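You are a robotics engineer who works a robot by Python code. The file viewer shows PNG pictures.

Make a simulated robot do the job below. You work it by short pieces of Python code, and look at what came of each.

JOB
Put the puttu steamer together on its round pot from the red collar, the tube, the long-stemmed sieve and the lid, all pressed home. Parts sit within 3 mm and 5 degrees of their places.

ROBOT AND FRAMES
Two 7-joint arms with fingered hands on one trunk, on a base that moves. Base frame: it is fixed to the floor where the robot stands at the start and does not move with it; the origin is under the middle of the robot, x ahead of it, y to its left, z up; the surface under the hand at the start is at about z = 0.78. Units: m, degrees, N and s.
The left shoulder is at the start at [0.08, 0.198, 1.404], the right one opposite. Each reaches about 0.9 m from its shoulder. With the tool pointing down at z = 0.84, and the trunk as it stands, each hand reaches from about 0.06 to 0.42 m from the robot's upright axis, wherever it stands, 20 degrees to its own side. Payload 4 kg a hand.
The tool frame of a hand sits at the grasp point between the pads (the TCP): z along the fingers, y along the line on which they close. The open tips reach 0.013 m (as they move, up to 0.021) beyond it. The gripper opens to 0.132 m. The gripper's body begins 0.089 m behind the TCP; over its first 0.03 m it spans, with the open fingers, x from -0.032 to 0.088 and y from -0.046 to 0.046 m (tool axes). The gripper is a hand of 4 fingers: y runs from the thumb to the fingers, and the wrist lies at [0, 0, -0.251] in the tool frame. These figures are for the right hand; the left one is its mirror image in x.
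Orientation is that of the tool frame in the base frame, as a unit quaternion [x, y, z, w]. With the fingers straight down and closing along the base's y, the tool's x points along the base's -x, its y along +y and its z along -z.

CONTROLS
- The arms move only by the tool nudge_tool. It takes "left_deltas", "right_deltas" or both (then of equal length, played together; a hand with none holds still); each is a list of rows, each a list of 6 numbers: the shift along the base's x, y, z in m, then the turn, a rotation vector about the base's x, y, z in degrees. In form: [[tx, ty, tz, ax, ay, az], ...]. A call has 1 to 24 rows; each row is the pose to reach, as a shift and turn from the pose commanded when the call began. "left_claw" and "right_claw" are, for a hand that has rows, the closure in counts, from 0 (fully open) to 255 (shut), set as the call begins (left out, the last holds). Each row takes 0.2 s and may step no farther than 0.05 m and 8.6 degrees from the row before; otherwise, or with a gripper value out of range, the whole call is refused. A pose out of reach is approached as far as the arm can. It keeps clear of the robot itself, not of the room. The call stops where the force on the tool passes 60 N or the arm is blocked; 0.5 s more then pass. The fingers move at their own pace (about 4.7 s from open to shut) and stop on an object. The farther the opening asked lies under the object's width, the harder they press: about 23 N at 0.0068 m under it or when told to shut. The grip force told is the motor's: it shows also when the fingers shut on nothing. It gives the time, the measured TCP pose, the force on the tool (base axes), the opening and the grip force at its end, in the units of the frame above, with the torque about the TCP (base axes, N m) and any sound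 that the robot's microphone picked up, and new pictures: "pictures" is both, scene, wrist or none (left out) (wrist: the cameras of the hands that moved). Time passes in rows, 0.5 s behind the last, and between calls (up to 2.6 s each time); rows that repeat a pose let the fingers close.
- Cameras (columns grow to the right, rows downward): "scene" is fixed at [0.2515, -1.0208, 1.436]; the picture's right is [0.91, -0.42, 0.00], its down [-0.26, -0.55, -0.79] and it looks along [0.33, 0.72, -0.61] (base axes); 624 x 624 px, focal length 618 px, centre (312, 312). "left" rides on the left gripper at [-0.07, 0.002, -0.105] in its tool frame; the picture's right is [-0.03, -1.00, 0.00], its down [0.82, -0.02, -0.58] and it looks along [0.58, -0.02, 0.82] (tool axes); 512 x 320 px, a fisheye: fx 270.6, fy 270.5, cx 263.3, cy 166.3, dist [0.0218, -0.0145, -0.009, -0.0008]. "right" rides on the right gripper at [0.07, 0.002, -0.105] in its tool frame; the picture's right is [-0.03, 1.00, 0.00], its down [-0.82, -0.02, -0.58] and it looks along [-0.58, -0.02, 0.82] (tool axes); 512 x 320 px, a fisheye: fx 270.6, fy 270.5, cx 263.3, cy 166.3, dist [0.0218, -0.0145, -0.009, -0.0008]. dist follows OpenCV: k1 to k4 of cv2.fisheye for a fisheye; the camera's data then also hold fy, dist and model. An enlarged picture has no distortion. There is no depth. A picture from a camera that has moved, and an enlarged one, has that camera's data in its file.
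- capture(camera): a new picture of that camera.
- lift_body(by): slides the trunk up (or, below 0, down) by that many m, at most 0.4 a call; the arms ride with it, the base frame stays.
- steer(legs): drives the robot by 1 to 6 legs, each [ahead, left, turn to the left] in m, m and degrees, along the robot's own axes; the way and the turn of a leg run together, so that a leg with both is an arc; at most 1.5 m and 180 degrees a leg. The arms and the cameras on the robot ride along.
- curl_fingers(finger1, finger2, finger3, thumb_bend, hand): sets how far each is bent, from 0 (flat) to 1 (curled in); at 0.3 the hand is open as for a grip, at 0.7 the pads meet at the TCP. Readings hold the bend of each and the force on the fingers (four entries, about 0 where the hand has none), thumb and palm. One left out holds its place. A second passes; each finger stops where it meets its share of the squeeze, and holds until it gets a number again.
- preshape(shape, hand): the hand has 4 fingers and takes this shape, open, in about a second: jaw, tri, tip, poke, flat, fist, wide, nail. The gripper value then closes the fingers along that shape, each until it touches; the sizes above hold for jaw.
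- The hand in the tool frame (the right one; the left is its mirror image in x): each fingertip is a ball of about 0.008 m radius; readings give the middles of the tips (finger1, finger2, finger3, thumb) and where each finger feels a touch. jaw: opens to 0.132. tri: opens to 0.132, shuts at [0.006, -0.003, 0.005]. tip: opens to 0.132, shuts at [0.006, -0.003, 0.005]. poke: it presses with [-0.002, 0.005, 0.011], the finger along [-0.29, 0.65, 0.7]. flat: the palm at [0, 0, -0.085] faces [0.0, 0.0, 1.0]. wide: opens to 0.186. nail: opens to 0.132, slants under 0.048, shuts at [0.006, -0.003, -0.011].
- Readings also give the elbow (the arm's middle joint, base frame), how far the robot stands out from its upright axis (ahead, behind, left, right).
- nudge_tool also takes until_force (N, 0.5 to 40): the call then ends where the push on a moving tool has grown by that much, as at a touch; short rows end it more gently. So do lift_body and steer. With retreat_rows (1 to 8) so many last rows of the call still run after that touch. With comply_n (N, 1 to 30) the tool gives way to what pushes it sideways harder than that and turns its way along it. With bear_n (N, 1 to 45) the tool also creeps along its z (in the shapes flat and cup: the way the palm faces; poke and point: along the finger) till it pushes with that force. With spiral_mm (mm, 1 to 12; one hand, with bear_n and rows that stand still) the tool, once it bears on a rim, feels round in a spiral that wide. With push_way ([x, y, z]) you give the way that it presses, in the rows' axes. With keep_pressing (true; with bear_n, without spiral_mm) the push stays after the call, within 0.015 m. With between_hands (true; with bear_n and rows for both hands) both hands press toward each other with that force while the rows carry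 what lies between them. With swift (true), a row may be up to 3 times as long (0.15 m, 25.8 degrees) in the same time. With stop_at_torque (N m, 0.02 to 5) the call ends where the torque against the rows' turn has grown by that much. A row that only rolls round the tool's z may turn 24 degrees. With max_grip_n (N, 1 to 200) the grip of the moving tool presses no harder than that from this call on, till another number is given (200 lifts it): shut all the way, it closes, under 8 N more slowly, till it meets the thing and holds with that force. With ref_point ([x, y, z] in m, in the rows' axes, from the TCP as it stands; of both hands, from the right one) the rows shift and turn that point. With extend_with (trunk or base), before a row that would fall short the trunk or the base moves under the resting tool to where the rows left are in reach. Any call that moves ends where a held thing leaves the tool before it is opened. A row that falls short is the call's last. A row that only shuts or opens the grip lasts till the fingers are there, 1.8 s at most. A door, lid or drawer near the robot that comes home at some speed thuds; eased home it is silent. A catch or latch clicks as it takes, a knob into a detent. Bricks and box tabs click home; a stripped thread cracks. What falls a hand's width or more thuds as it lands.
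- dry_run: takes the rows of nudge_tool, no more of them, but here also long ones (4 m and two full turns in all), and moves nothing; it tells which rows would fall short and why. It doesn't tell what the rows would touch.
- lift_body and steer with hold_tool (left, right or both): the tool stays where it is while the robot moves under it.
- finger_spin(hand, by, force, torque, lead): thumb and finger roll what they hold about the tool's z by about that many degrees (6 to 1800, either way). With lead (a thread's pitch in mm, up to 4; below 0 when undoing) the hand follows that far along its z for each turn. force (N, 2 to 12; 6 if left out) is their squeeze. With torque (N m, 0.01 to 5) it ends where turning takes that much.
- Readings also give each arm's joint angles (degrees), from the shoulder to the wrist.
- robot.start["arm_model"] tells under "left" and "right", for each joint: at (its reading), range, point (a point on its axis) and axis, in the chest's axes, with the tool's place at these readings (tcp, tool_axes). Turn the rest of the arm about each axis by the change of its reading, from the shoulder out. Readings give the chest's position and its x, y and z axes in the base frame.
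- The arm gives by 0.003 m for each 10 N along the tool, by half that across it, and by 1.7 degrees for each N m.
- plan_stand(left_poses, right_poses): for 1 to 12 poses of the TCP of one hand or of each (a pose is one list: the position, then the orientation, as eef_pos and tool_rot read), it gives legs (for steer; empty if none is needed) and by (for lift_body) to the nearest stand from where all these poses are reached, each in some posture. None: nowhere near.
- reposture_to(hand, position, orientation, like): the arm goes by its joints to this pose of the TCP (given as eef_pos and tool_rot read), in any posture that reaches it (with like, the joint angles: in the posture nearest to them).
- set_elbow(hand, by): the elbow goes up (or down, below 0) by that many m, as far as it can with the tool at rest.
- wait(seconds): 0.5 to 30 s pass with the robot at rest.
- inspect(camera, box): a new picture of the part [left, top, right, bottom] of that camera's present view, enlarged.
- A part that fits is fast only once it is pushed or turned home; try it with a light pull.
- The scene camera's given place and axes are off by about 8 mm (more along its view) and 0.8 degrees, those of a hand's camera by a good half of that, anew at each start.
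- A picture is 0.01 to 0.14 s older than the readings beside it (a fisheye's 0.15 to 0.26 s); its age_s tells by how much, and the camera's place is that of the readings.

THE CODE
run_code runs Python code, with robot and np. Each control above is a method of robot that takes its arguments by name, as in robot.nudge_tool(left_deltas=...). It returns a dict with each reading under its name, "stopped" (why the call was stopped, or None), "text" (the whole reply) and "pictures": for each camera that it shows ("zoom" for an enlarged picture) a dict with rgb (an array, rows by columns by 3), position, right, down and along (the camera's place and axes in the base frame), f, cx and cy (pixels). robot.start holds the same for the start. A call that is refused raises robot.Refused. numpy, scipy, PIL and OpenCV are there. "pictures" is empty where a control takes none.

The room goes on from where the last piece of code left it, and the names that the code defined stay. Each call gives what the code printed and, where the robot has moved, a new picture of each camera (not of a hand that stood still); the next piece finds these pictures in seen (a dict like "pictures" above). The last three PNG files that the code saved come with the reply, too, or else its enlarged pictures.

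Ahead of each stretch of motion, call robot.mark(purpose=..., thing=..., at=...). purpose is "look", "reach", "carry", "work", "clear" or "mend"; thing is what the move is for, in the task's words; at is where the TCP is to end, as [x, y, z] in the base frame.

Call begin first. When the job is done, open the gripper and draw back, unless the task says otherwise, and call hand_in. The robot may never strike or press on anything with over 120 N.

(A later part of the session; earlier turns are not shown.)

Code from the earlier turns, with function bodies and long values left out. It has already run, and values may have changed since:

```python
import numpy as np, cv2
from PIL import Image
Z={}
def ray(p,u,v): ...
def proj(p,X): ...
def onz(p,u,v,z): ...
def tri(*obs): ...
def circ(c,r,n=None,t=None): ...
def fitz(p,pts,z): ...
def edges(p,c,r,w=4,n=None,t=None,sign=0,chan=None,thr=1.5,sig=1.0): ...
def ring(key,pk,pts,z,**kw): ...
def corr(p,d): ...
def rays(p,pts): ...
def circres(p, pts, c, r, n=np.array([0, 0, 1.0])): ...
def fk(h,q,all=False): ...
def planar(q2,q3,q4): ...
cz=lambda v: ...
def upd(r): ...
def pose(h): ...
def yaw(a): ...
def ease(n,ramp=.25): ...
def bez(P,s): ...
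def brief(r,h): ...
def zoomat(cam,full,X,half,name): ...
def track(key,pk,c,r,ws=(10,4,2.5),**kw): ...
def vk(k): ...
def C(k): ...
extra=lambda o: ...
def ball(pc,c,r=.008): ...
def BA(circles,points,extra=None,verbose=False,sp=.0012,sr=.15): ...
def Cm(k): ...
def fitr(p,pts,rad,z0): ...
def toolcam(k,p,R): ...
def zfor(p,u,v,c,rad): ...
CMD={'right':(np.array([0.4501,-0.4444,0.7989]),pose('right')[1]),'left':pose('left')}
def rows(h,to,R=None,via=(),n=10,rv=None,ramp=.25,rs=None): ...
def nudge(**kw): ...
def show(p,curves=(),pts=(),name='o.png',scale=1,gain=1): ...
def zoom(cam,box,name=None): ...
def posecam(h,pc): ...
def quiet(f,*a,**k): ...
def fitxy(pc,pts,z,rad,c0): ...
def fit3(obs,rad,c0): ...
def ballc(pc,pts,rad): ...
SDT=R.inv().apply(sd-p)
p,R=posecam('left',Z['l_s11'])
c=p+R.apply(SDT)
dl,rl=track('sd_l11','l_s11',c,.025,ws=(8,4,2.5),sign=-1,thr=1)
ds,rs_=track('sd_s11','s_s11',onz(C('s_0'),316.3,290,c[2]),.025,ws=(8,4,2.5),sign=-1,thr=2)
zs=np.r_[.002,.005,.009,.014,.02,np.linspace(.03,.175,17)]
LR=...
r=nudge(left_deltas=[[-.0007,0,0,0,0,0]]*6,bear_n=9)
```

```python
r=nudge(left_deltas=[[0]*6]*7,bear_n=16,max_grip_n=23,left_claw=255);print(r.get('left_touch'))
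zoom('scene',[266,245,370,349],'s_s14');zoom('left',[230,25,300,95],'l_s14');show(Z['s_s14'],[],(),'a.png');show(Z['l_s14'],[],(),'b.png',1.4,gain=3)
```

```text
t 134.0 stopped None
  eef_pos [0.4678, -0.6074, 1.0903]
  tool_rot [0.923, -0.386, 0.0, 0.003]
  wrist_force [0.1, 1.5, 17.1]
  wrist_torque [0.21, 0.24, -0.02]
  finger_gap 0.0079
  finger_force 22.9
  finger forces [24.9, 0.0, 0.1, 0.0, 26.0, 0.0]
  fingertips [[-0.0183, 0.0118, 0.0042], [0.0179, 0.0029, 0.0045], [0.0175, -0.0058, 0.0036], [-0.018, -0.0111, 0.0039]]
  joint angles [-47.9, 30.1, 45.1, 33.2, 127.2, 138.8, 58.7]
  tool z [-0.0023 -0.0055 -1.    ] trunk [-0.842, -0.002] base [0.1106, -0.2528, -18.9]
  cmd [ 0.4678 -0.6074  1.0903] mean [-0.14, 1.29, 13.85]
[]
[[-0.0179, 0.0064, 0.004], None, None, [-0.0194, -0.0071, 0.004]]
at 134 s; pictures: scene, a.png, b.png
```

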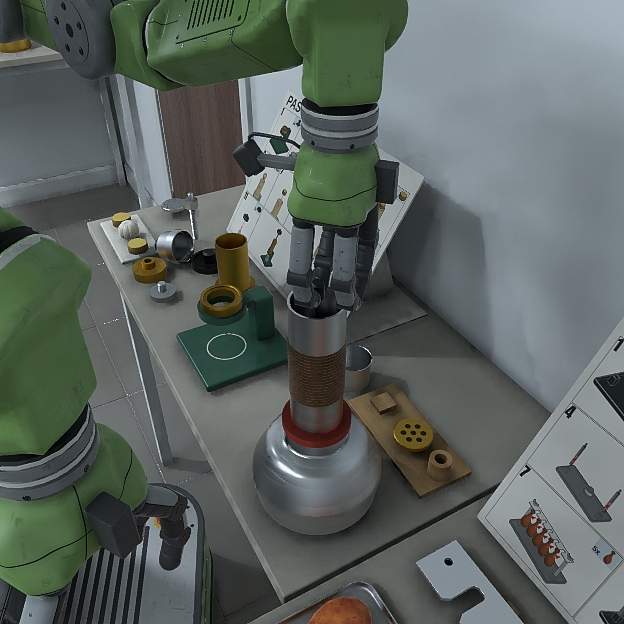

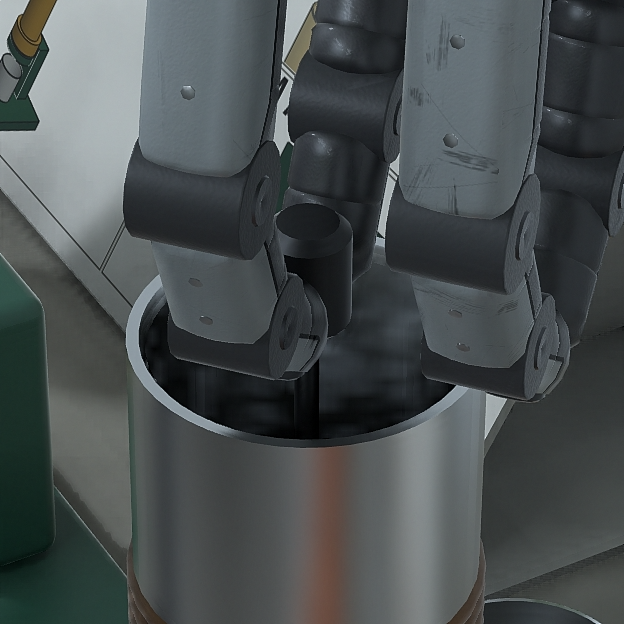

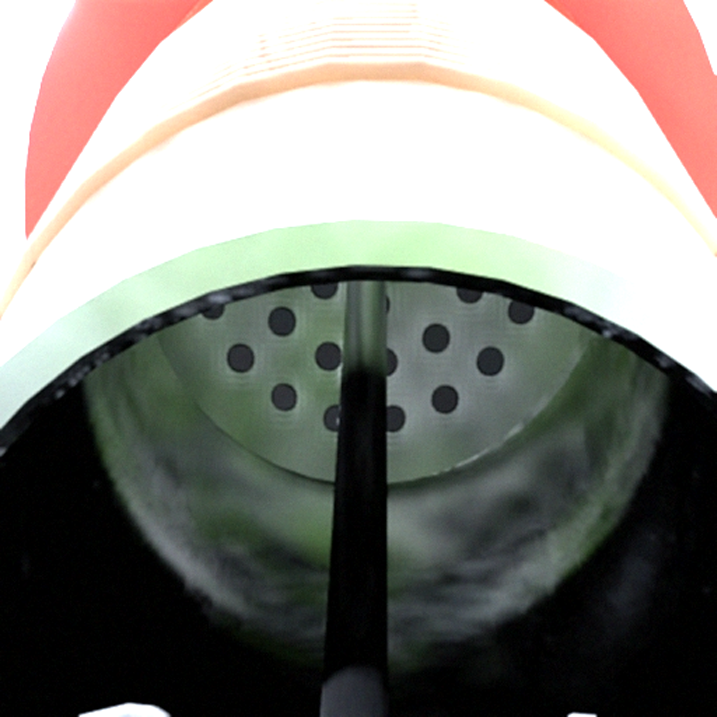

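```python
r=nudge(left_deltas=[[0,0,z,0,0,0] for z in (.002,.004,.006,.008,.009,.010,.011,.012,.012,.012)],until_force=19);print(r.get('left_touch'))
zoom('scene',[266,245,370,349],'s_s15');
```

```text
t 136.2 stopped None
  eef_pos [0.4664, -0.6065, 1.0941]
  tool_rot [0.923, -0.385, 0.0, 0.001]
  wrist_force [0.4, 0.0, -0.4]
  wrist_torque [-0.08, 0.01, 0.03]
  finger_gap 0.0075
  finger_force 23.0
  finger forces [22.4, 0.1, 0.0, 0.0, 22.5, 0.0]
  fingertips [[-0.0183, 0.0118, 0.0042], [0.0179, 0.0029, 0.0045], [0.0175, -0.0058, 0.0036], [-0.018, -0.0111, 0.0039]]
  joint angles [-48.1, 29.5, 46.6, 33.0, 126.0, 140.0, 58.0]
  tool z [-0.0008 -0.0018 -1.    ] trunk [-0.842, -0.002] base [0.1106, -0.2528, -18.9]
  cmd [ 0.4678 -0.6074  1.1023] mean [0.03, -0.53, 0.08]
[]
[[-0.0183, 0.0074, 0.0042], None, None, [-0.0186, -0.0068, 0.004]]
at 136 s; pictures: scene, left, 197_zoom.png
```

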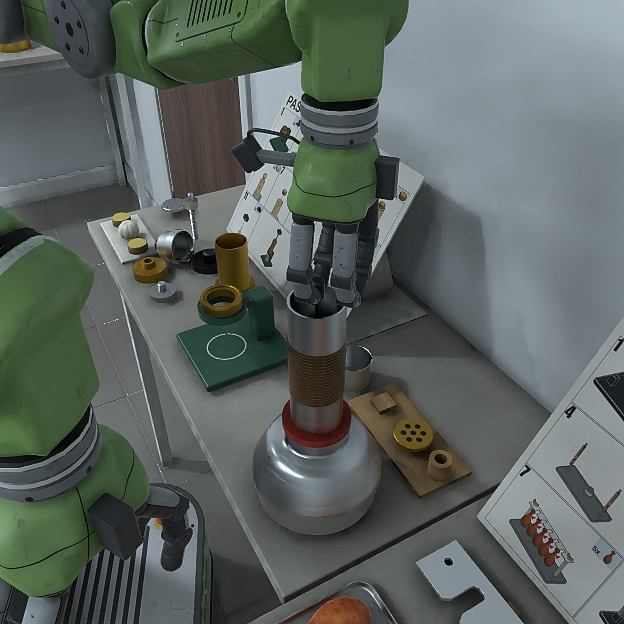

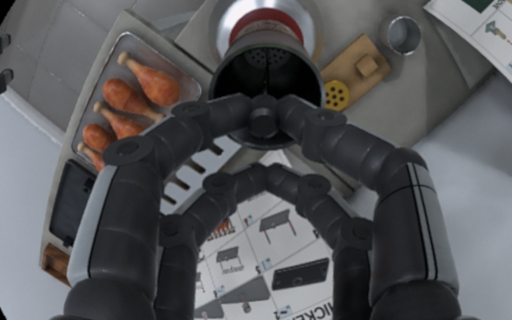

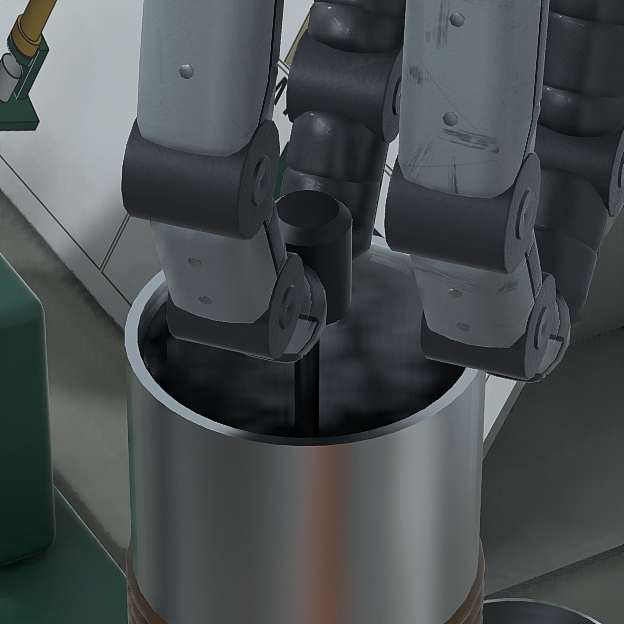

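```python
r=nudge(left_deltas=[[0,0,z,0,0,0] for z in (.001,.002,.003,.003,.003)],until_force=3);print(r.get('left_touch'))
zoom('scene',[266,245,370,349],'s_s16');
```

```text
t 137.4 stopped None
  eef_pos [0.4674, -0.6059, 1.097]
  tool_rot [0.923, -0.385, 0.0, 0.001]
  wrist_force [0.4, -0.1, -0.3]
  wrist_torque [0.03, -0.01, 0.0]
  finger_gap 0.0071
  finger_force 23.2
  finger forces [20.8, 0.0, 0.0, 0.0, 20.8, 0.1]
  fingertips [[-0.0185, 0.0107, 0.0046], [0.0179, 0.0029, 0.0045], [0.0175, -0.0058, 0.0036], [-0.018, -0.0118, 0.0042]]
  joint angles [-48.1, 29.4, 47.0, 32.9, 125.7, 140.4, 57.7]
  tool z [-0.0008 -0.0018 -1.    ] trunk [-0.842, -0.002] base [0.1106, -0.2528, -18.9]
  cmd [ 0.4678 -0.6074  1.1053] mean [0.59, -0.12, -0.55]
[]
[[-0.0183, 0.0076, 0.0035], None, None, [-0.0192, -0.0062, 0.0041]]
at 137 s; pictures: scene, 200_zoom.png
```

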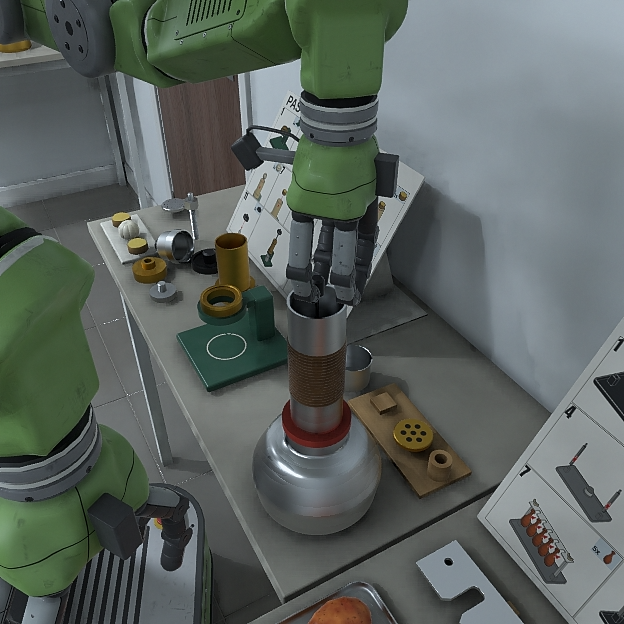

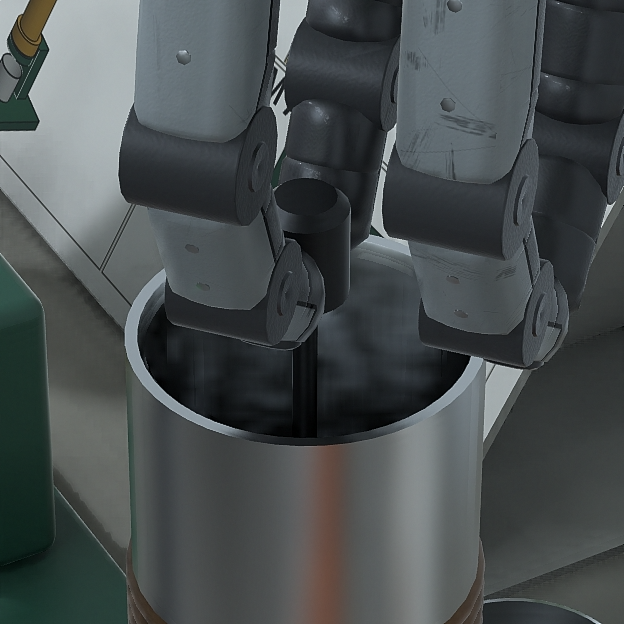

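```python
ax=np.array([0.4571,-0.5923])
def zaxis(pc,u,v,c):
    o,d=ray(pc,u,v);s=((c[:2]-o[:2])@d[:2])/(d[:2]@d[:2]);return o+d*s
for k,(u,v) in (('s_s12',(316,211)),('s_s13',(307,219)),('s_s14',(309,221)),('s_s15',(309,208)),('s_s16',(307,194))): print(k,zaxis(C(k),u,v,ax))
tcn=np.array([0.7213,-0.5989])
for nm,(u,v) in (('sliver',(392,316)),('band',(390,347))):
    print(nm,[(z,round(float(np.linalg.norm(onz(C('r_t11'),u/1.6,v/1.6,z)[:2]-tcn)),4)) for z in (0.7805,0.79,0.797,0.80,0.81)])
a=cv2.resize(Z['r_t11']['rgb'][170:260,170:330],None,fx=6,fy=6,interpolation=cv2.INTER_CUBIC).astype(float)
Image.fromarray(np.clip((a-30)*3,0,255).astype(np.uint8)).save('a.png')
zoom('left',[238,35,292,80],'l_s16');show(Z['l_s16'],[],(),'b.png',1.6,gain=3.5)
a=cv2.resize(Z['s_s11']['rgb'][280:420,120:480],None,fx=3,fy=3,interpolation=cv2.INTER_CUBIC).astype(float)
Image.fromarray(np.clip(255*(a/255)**.5,0,255).astype(np.uint8)).save('c.png')
```

```text
s_s12 [ 0.4585 -0.593   1.0987]
s_s13 [ 0.4572 -0.5924  1.0971]
s_s14 [ 0.4575 -0.5925  1.0967]
s_s15 [ 0.4575 -0.5925  1.0992]
s_s16 [ 0.4572 -0.5924  1.1019]
sliver [(0.7805, 0.0268), (0.79, 0.0239), (0.797, 0.0219), (0.8, 0.021), (0.81, 0.018)]
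band [(0.7805, 0.0334), (0.79, 0.0304), (0.797, 0.0281), (0.8, 0.0272), (0.81, 0.024)]
at 137 s; pictures: a.png, b.png, c.png
```

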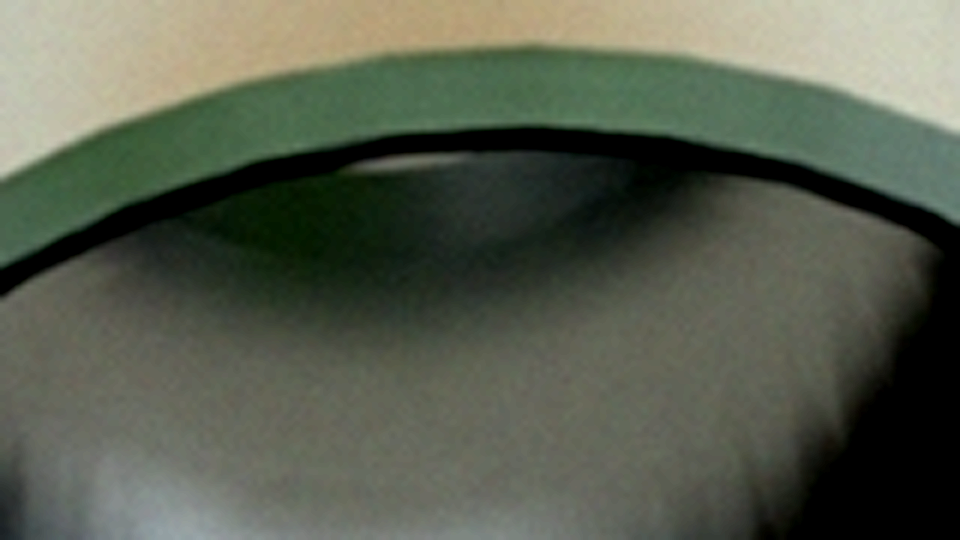

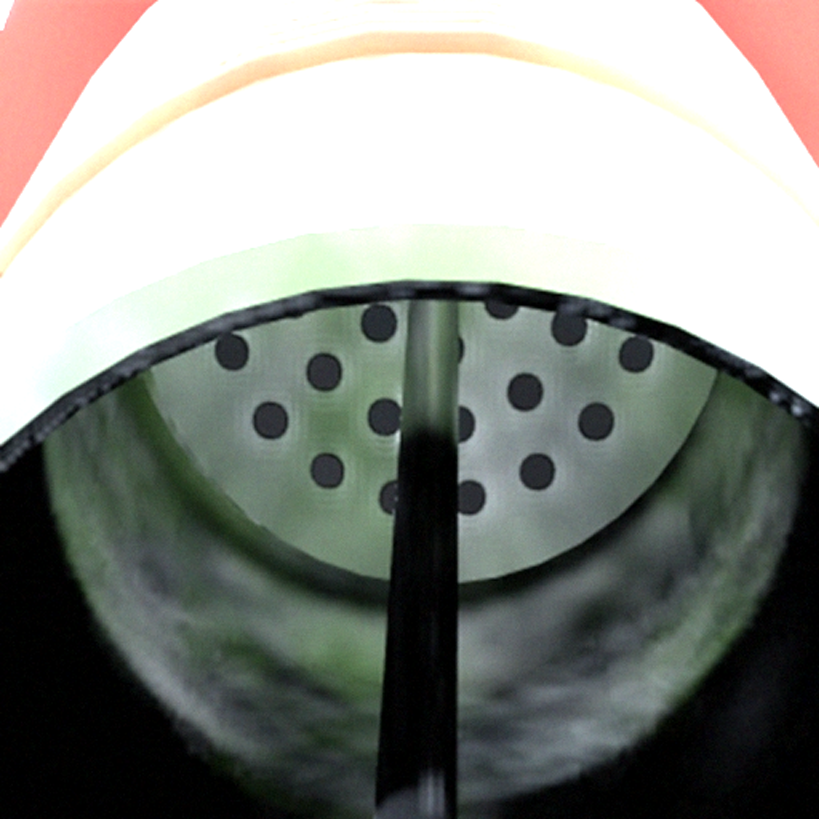

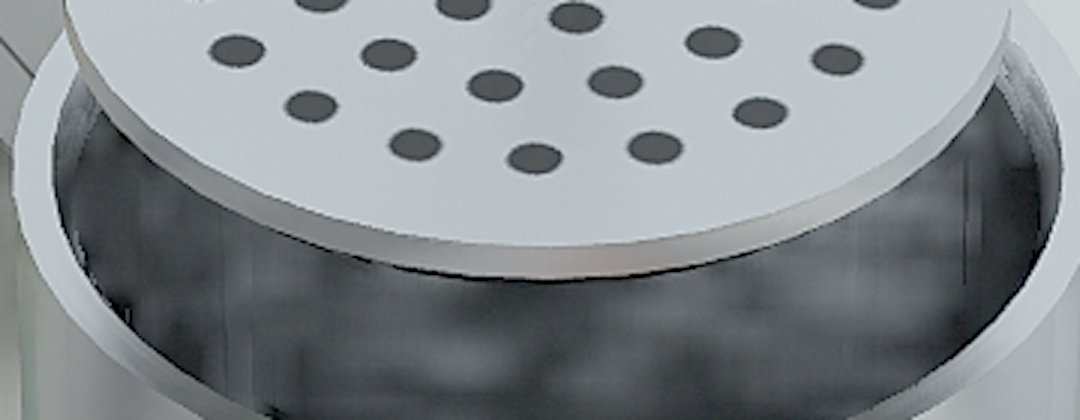

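```python
robot.mark(purpose='work',thing='sieve',at=[0.4674,-0.606,1.092])
CMD['left']=pose('left')
zs=list(0.04*ease(5,.5))+list(0.04-0.038*ease(7,.5))
r=nudge(left_deltas=[[0,0,float(z),0,0,0] for z in zs])
r=nudge(left_deltas=[[0,0,-float(z),0,0,0] for z in np.arange(.001,.0111,.001)],until_force=14)
zoom('scene',[266,245,370,349],'s_s17');
```

```text
t 140.1 stopped None
  eef_pos [0.4672, -0.6067, 1.0981]
  tool_rot [0.923, -0.385, 0.0, 0.001]
  wrist_force [-0.1, 0.7, -1.2]
  wrist_torque [0.0, 0.03, -0.01]
  finger_gap 0.0071
  finger_force 22.9
  finger forces [20.7, 0.1, 0.0, 0.0, 20.7, 0.1]
  fingertips [[-0.0185, 0.0107, 0.0046], [0.0179, 0.0029, 0.0045], [0.0175, -0.0058, 0.0036], [-0.018, -0.0118, 0.0042]]
  joint angles [-48.0, 29.6, 46.6, 33.5, 125.1, 141.3, 57.0]
  tool z [-0.0008 -0.0018 -1.    ] trunk [-0.842, -0.002] base [0.1106, -0.2528, -18.9]
  cmd [ 0.4674 -0.6059  1.099 ] mean None
[]
t 142.5 stopped None
  eef_pos [0.4672, -0.606, 1.0918]
  tool_rot [0.923, -0.385, 0.001, 0.002]
  wrist_force [-0.9, 0.2, 4.0]
  wrist_torque [0.08, 0.08, -0.02]
  finger_gap 0.0072
  finger_force 23.0
  finger forces [21.6, 0.1, 0.1, 0.0, 22.0, 0.0]
  fingertips [[-0.0185, 0.0107, 0.0046], [0.0179, 0.0029, 0.0045], [0.0175, -0.0058, 0.0036], [-0.018, -0.0118, 0.0042]]
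  joint angles [-47.9, 29.7, 45.3, 34.2, 126.1, 140.1, 57.9]
  tool z [ 0.0003 -0.0045 -1.    ] trunk [-0.842, -0.002] base [0.1106, -0.2528, -18.9]
  cmd [ 0.4674 -0.6059  1.088 ] mean None
[]
at 143 s; pictures: scene, left, 205_zoom.png
```

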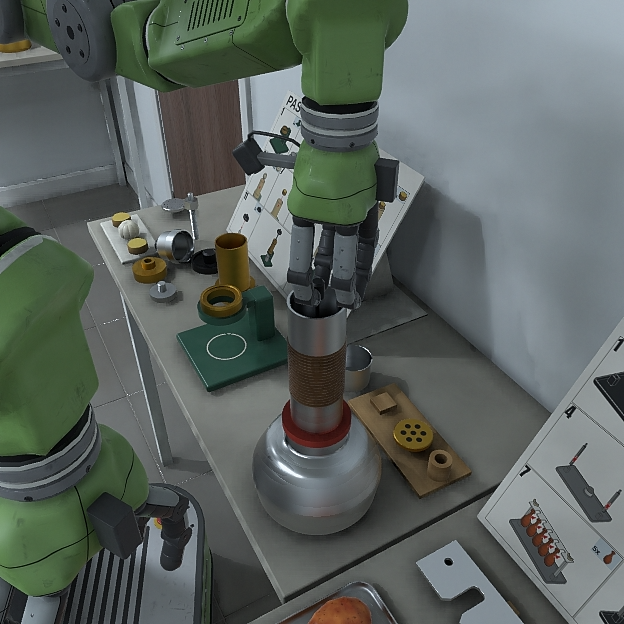

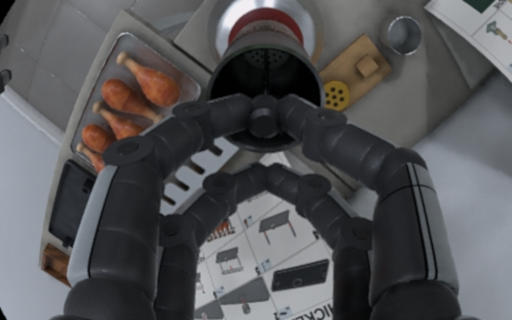

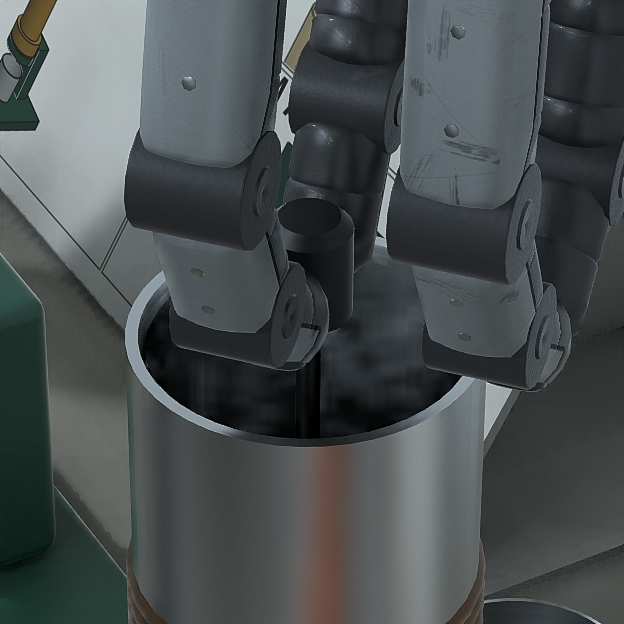

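```python
r=nudge(left_deltas=[[0]*6]*10,bear_n=27);print(r.get('left_touch'))
zoom('scene',[266,245,370,349],'s_s18');
```

```text
t 144.9 stopped None
  eef_pos [0.4681, -0.6065, 1.0648]
  tool_rot [0.922, -0.386, 0.001, 0.004]
  wrist_force [1.1, 4.2, 27.4]
  wrist_torque [0.34, 0.35, -0.09]
  finger_gap 0.0002
  finger_force 23.3
  finger forces [16.9, 0.1, 0.0, 0.0, 14.2, 0.1]
  fingertips [[-0.018, 0.0019, 0.0034], [0.0186, 0.0042, 0.0049], [0.0185, -0.0056, 0.0046], [-0.0184, -0.0075, 0.0043]]
  joint angles [-47.8, 30.2, 39.8, 36.5, 130.1, 134.9, 61.3]
  tool z [-0.0012 -0.0082 -1.    ] trunk [-0.842, -0.002] base [0.1106, -0.2528, -18.9]
  cmd [ 0.4681 -0.6065  1.0648] mean [1.0, 1.71, 14.08]
[]
[[-0.0177, 0.0272, -0.009], None, None, [-0.0186, -0.0259, -0.0101]]
at 145 s; pictures: scene, left, 208_zoom.png
```

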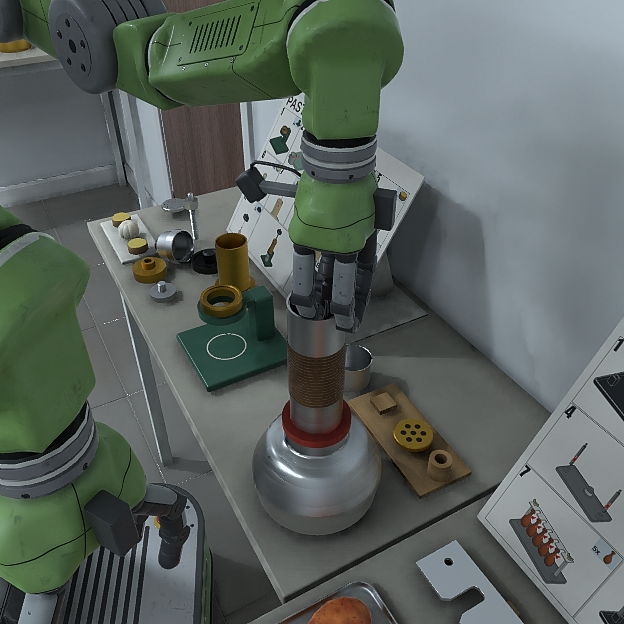

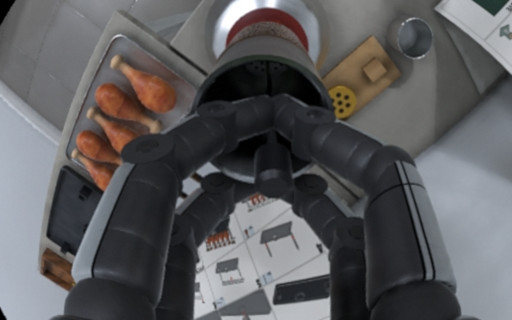

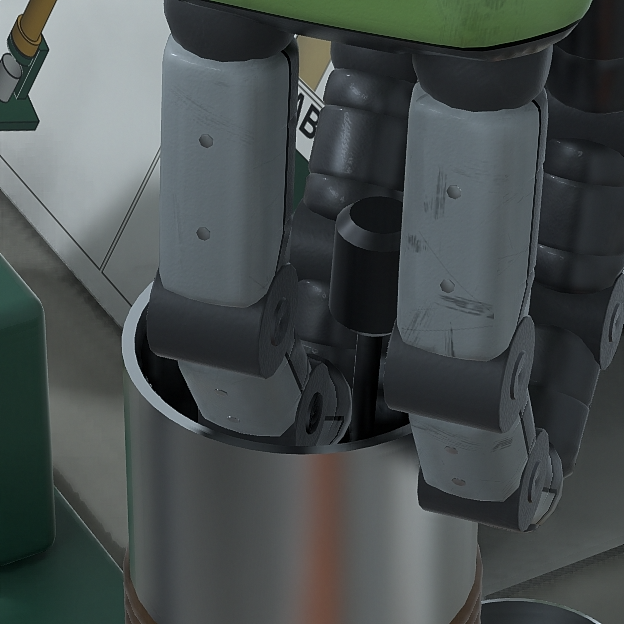

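```python
robot.mark(purpose='mend',thing='sieve',at=[0.4675,-0.606,1.094])
r=nudge(left_deltas=[[0,0,z,0,0,0] for z in (.003,.007,.011,.015,.018,.019)]);print(r.get('left_touch'))
zoom('scene',[266,245,370,349],'s_s19');
```

```text
t 146.5 stopped stopped in row 6 (left hand): the held thing left the tool; the commanded pose is now the measured one
  eef_pos [0.468, -0.6058, 1.0699]
  tool_rot [0.923, -0.385, 0.0, 0.0]
  wrist_force [0.5, 0.3, 0.5]
  wrist_torque [-0.01, 0.02, 0.01]
  finger_gap 0.0002
  finger_force 23.1
  finger forces [0.8, 0.1, 0.0, 0.0, 0.0, 0.0]
  fingertips [[-0.018, 0.0019, 0.0034], [0.0186, 0.0042, 0.0049], [0.0185, -0.0056, 0.0046], [-0.0184, -0.0075, 0.0043]]
  joint angles [-48.0, 29.2, 41.7, 36.5, 128.4, 136.8, 60.2]
  tool z [ 0. -0. -1.] trunk [-0.842, -0.002] base [0.1106, -0.2529, -18.9]
  cmd [ 0.468  -0.6058  1.0699] mean None
['stopped in row 6 (left hand): the held thing left the tool; the commanded pose is now the measured one']
[[-0.0175, 0.0266, -0.0052], None, None, None]
at 147 s; pictures: scene, left, 211_zoom.png
```

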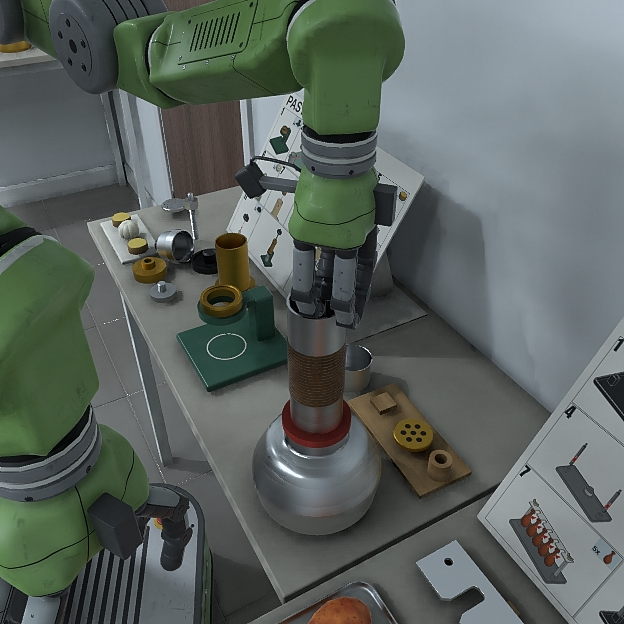

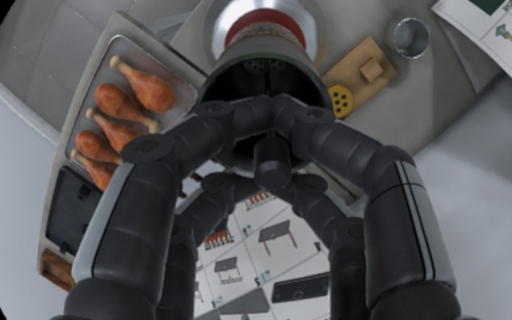

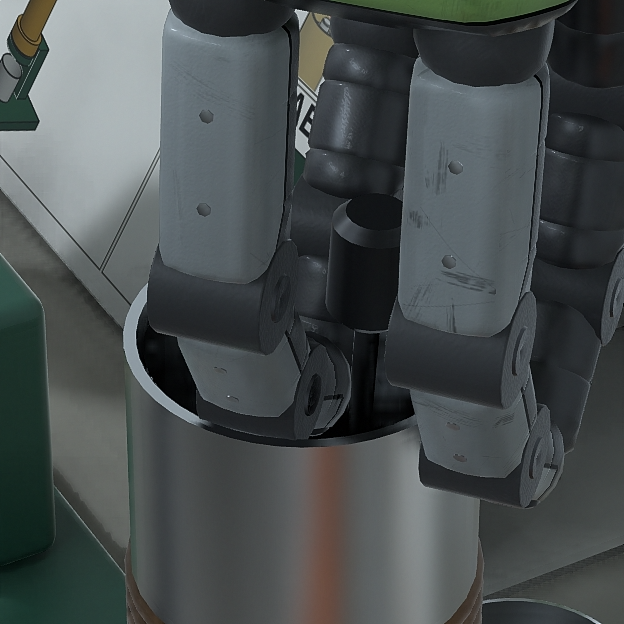

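```python
robot.mark(purpose='mend',thing='sieve',at=[0.466,-0.608,1.119])
r=nudge(left_deltas=rows('left',[0.4658,-0.6078,1.119],None,via=[[0.468,-0.6058,1.105]],n=9,ramp=.3),until_force=6);print(r.get('left_touch'))
```

```text
max step 0.0078 0.0
t 149.3 stopped None
  eef_pos [0.4659, -0.6084, 1.1222]
  tool_rot [0.923, -0.385, 0.0, 0.0]
  wrist_force [-0.1, 1.0, -0.3]
  wrist_torque [-0.04, 0.02, -0.02]
  finger_gap 0.0003
  finger_force 3.3
  finger forces [0.0, 0.1, 0.0, 0.0, 0.1, 0.0]
  fingertips [[-0.0184, 0.0031, 0.0023], [0.0177, 0.0046, 0.0048], [0.0185, -0.0056, 0.0046], [-0.0181, -0.0071, 0.0041]]
  joint angles [-48.3, 31.0, 48.8, 31.8, 122.1, 145.2, 54.3]
  tool z [ 0. -0. -1.] trunk [-0.842, -0.002] base [0.1106, -0.2528, -18.9]
  cmd [ 0.4658 -0.6078  1.119 ] mean None
[]
None
at 149 s; pictures: scene, left
```

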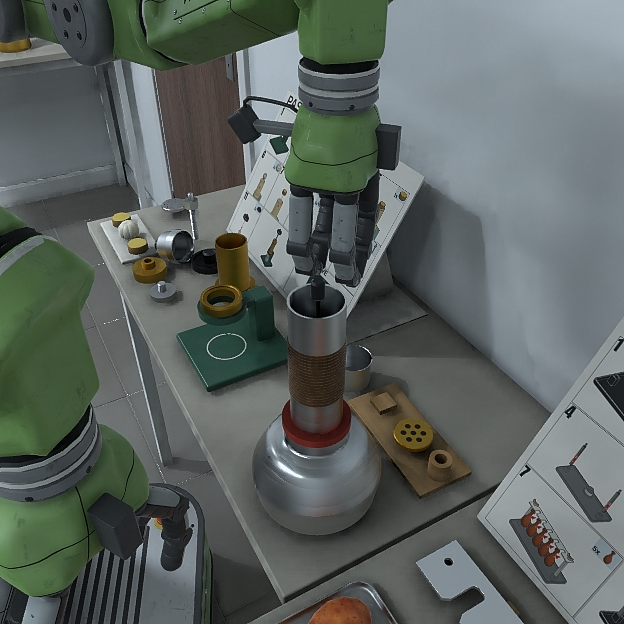

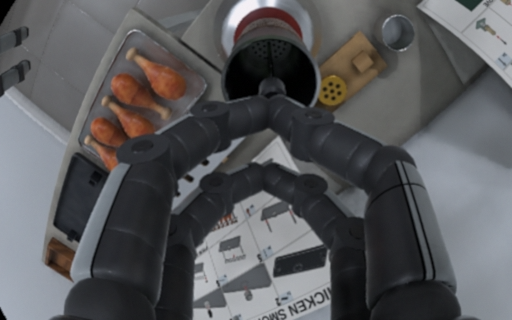

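```python
zoom('scene',[266,235,370,339],'s_s20');zoom('left',[200,20,330,150],'l_s20');print(posecam('left',Z['l_s20'])[0])
show(Z['s_s20'],[],(),'a.png',1.3,gain=1.5);show(Z['l_s20'],[],(),'b.png',1.5,gain=2)
```

```text
[ 0.4643 -0.609   1.121 ]
at 149 s; pictures: a.png, b.png
```

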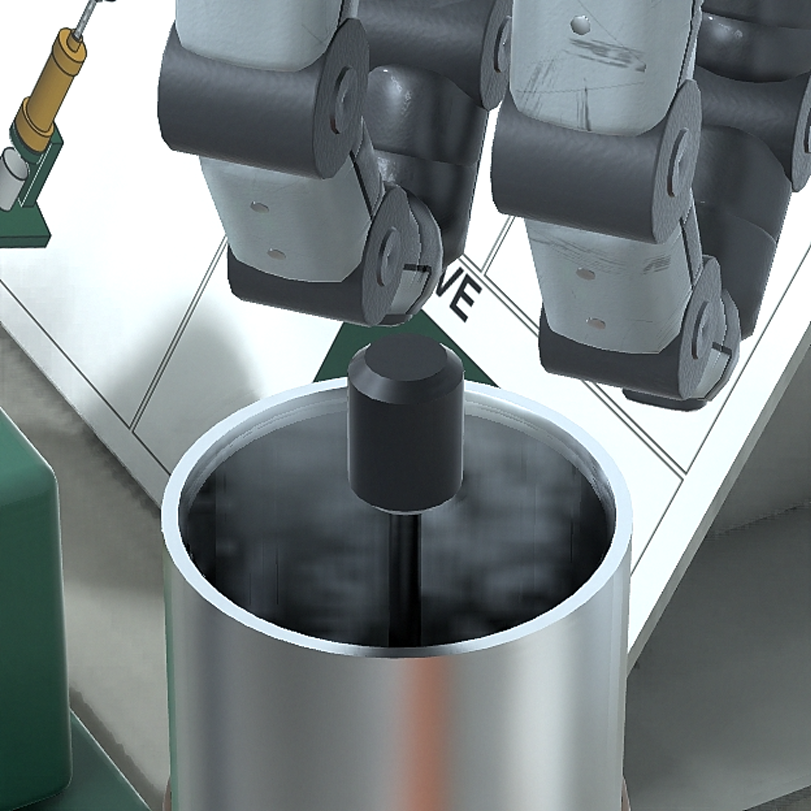

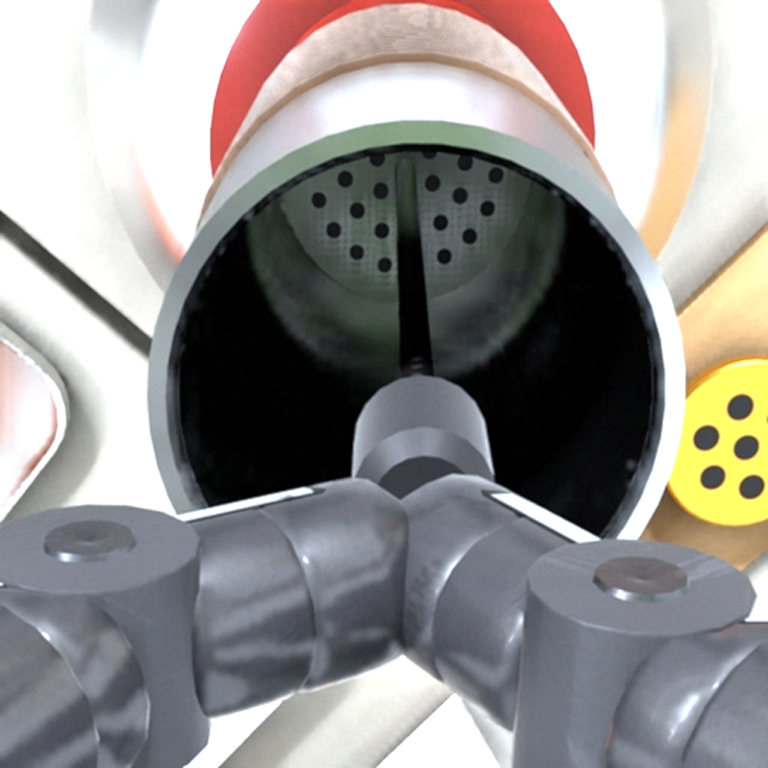

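```python
ks=zaxis(C('s_s20'),405.5/1.3,357/1.3,ax);print('knob top scene',ks)
p,R=posecam('left',Z['l_s20'])
kw=fitxy(C('l_s20'),np.array([(356,476),(380,442),(423,427),(470,442),(493,475)])/1.5,ks[2]-.003,.007,ks)[0];kt=R.inv().apply(kw-p);print(kw,kt)
tw,_=track('ttop_l20','l_s20',np.r_[kw[:2],1.0748],.029,ws=(8,4,2.5),thr=1);print(R.inv().apply(tw-p))
d=R.apply([kt[0]+.0185,kt[1]+.0015,0]);print(d)
robot.mark(purpose='work',thing='sieve',at=[0.4665,-0.6075,1.109])
r=nudge(left_deltas=[[d[0],d[1],-float(z),0,0,0] for z in np.arange(.002,.0201,.002)],until_force=8);print(r.get('left_touch'))
zoom('scene',[266,235,370,339],'s_s21');
```

```text
knob top scene [ 0.4579 -0.5927  1.098 ]
[ 0.455  -0.5947  1.095 ] [-0.0167 -0.0035  0.026 ]
ttop_l20 [ 0.4553 -0.5951  1.0748] dia 0.0573 res 0.00013 70
[-0.0162 -0.0034  0.0461]
[ 0.0026  0.0001 -0.    ]
t 151.6 stopped stopped in row 9 (left hand): the force on the tool changed by as much as was asked; the commanded pose now lies on the row's line, as far along as the tool got
  eef_pos [0.4675, -0.6095, 1.1125]
  tool_rot [0.923, -0.385, 0.0, 0.0]
  wrist_force [-0.5, -0.6, -0.1]
  wrist_torque [0.03, -0.02, -0.03]
  finger_gap 0.0002
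  finger_force 8.3
  finger forces [0.0, 0.0, 0.0, 0.1, 0.0, 0.0]
  fingertips [[-0.0184, 0.0057, 0.0052], [0.0186, 0.0055, 0.0056], [0.0183, -0.0063, 0.0052], [-0.0182, -0.0072, 0.0052]]
  joint angles [-48.1, 31.3, 46.8, 32.9, 123.2, 143.7, 55.2]
  tool z [ 0. -0. -1.] trunk [-0.843, -0.003] base [0.1106, -0.2529, -18.9]
  cmd [ 0.4675 -0.6095  1.1125] mean None
["stopped in row 9 (left hand): the force on the tool changed by as much as was asked; the commanded pose now lies on the row's line, as far along as the tool got"]
None
at 152 s; pictures: scene, left, 218_zoom.png
```

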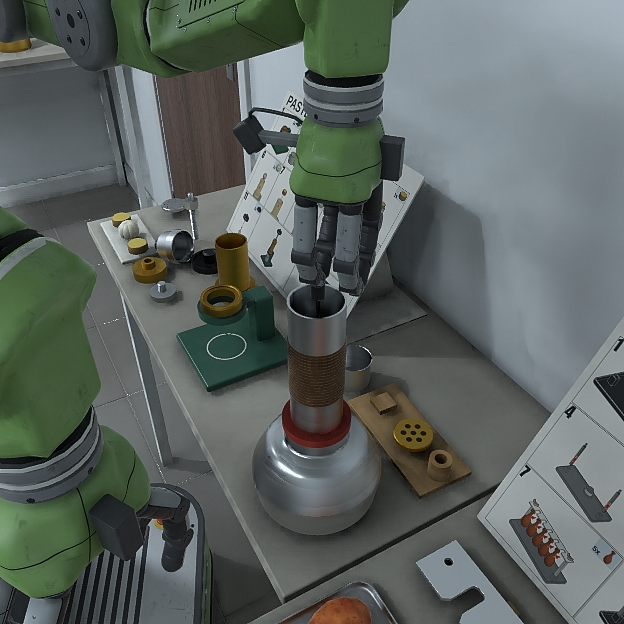

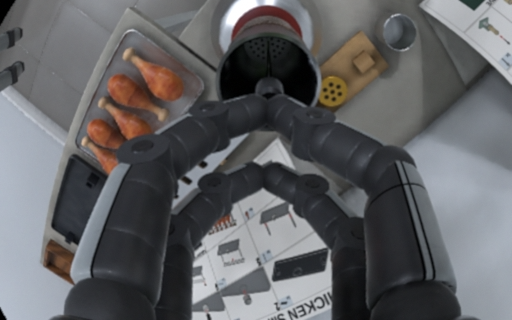

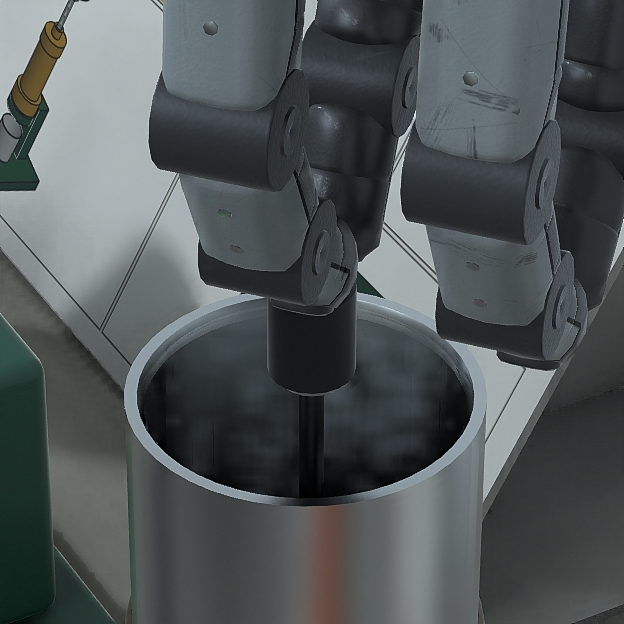

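```python
zoom('left',[200,20,330,150],'l_s21');p,R=posecam('left',Z['l_s21'])
tw,_=track('ttop_l21','l_s21',np.r_[kw[:2],1.0748],.029,ws=(8,4,2.5),thr=1,sign=0);print(p,R.inv().apply(tw-p),R.inv().apply(kw-p))
show(C('l_s21'),[circ(kw,.007),circ(p+R.apply([-.0183,-.001,p[2]-1.095]),.007),circ(tw,.029)],(),'b.png',1.5,gain=2)
```

```text
ttop_l21 [ 0.4546 -0.5935  1.0748] dia 0.0576 res 2e-05 114
[ 0.4684 -0.6092  1.1108] [-0.0209 -0.0013  0.036 ] [-0.0198 -0.0007  0.0159]
at 152 s; pictures: b.png
```

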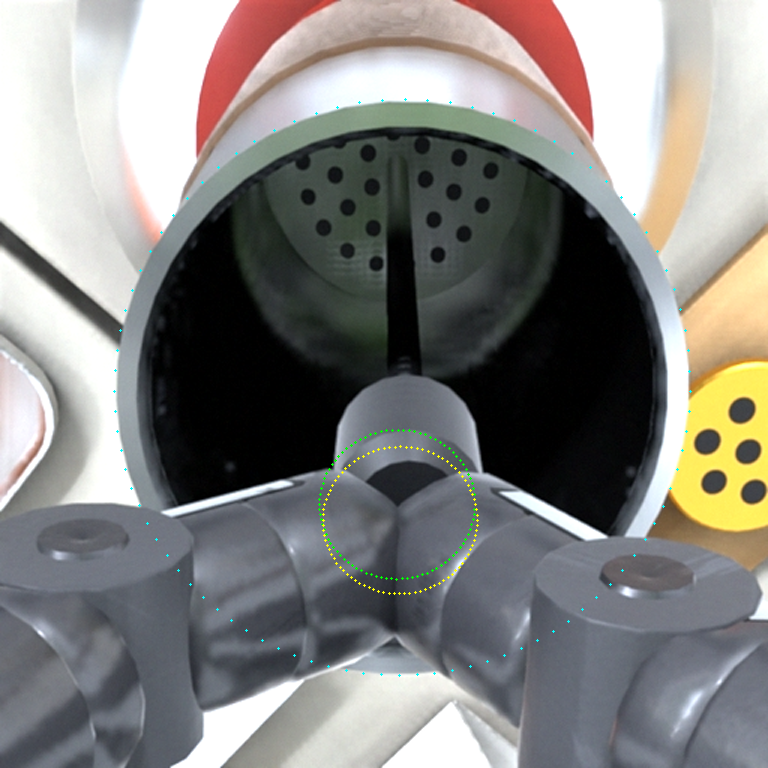

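```python
d=R.apply([-.0014,-.0005,0])
r=nudge(left_deltas=[[d[0],d[1],-float(z),0,0,0] for z in (0,.001,.003,.005,.007,.009,.011,.013,.015,.017,.018,.018,.018)],until_force=36);print(r.get('left_touch'))
zoom('scene',[266,235,370,339],'s_s22');
```

```text
t 154.3 stopped None
  eef_pos [0.4673, -0.6075, 1.1101]
  tool_rot [0.923, -0.385, 0.001, 0.002]
  wrist_force [-0.4, 1.3, 25.8]
  wrist_torque [0.43, 0.29, -0.05]
  finger_gap 0.0002
  finger_force 4.9
  finger forces [15.3, 0.1, 0.0, 0.0, 18.9, 0.0]
  fingertips [[-0.0184, 0.0057, 0.0052], [0.0186, 0.0055, 0.0056], [0.0183, -0.0063, 0.0052], [-0.0175, -0.0064, 0.0038]]
  joint angles [-47.9, 31.8, 45.4, 33.3, 124.0, 143.0, 55.7]
  tool z [ 0.0003 -0.0045 -1.    ] trunk [-0.843, -0.003] base [0.1106, -0.2528, -18.9]
  cmd [ 0.4669 -0.6082  1.0945] mean [-0.62, 1.36, 26.22]
[]
[[-0.0169, 0.0032, 0.0118], None, None, [-0.0187, -0.0079, 0.0122]]
at 154 s; pictures: scene, 222_zoom.png
```

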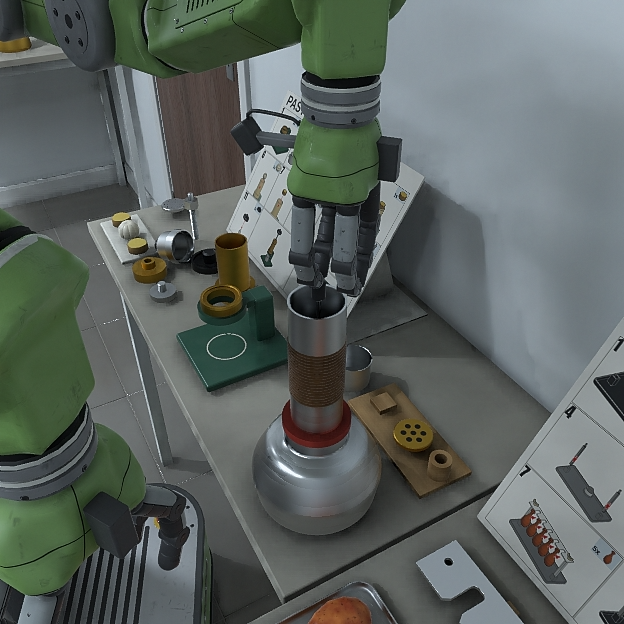

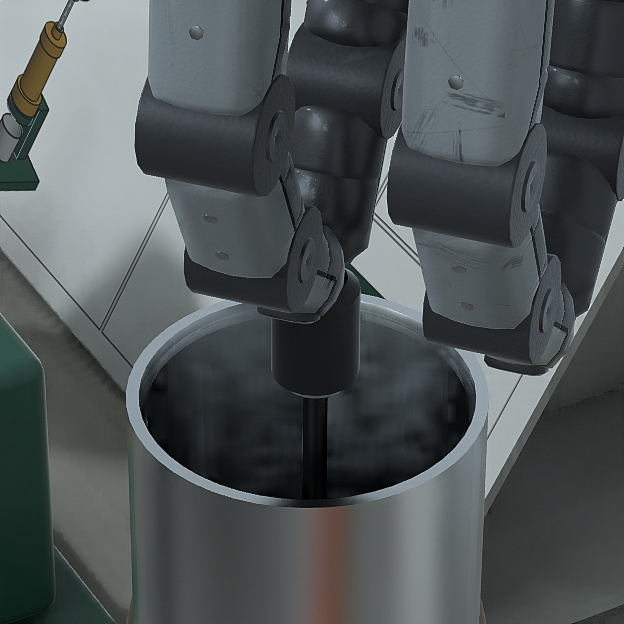

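```python
zoom('scene',[128,190,232,294],'s_lidf')
show(Z['s_lidf'],[],(),'a.png',1.6,gain=1.3)
Image.fromarray(cv2.resize(Z['l_fall']['rgb'][240:440,200:460],None,fx=4,fy=4,interpolation=cv2.INTER_CUBIC)).save('b.png')
```

```text
at 154 s; pictures: a.png, b.png
```

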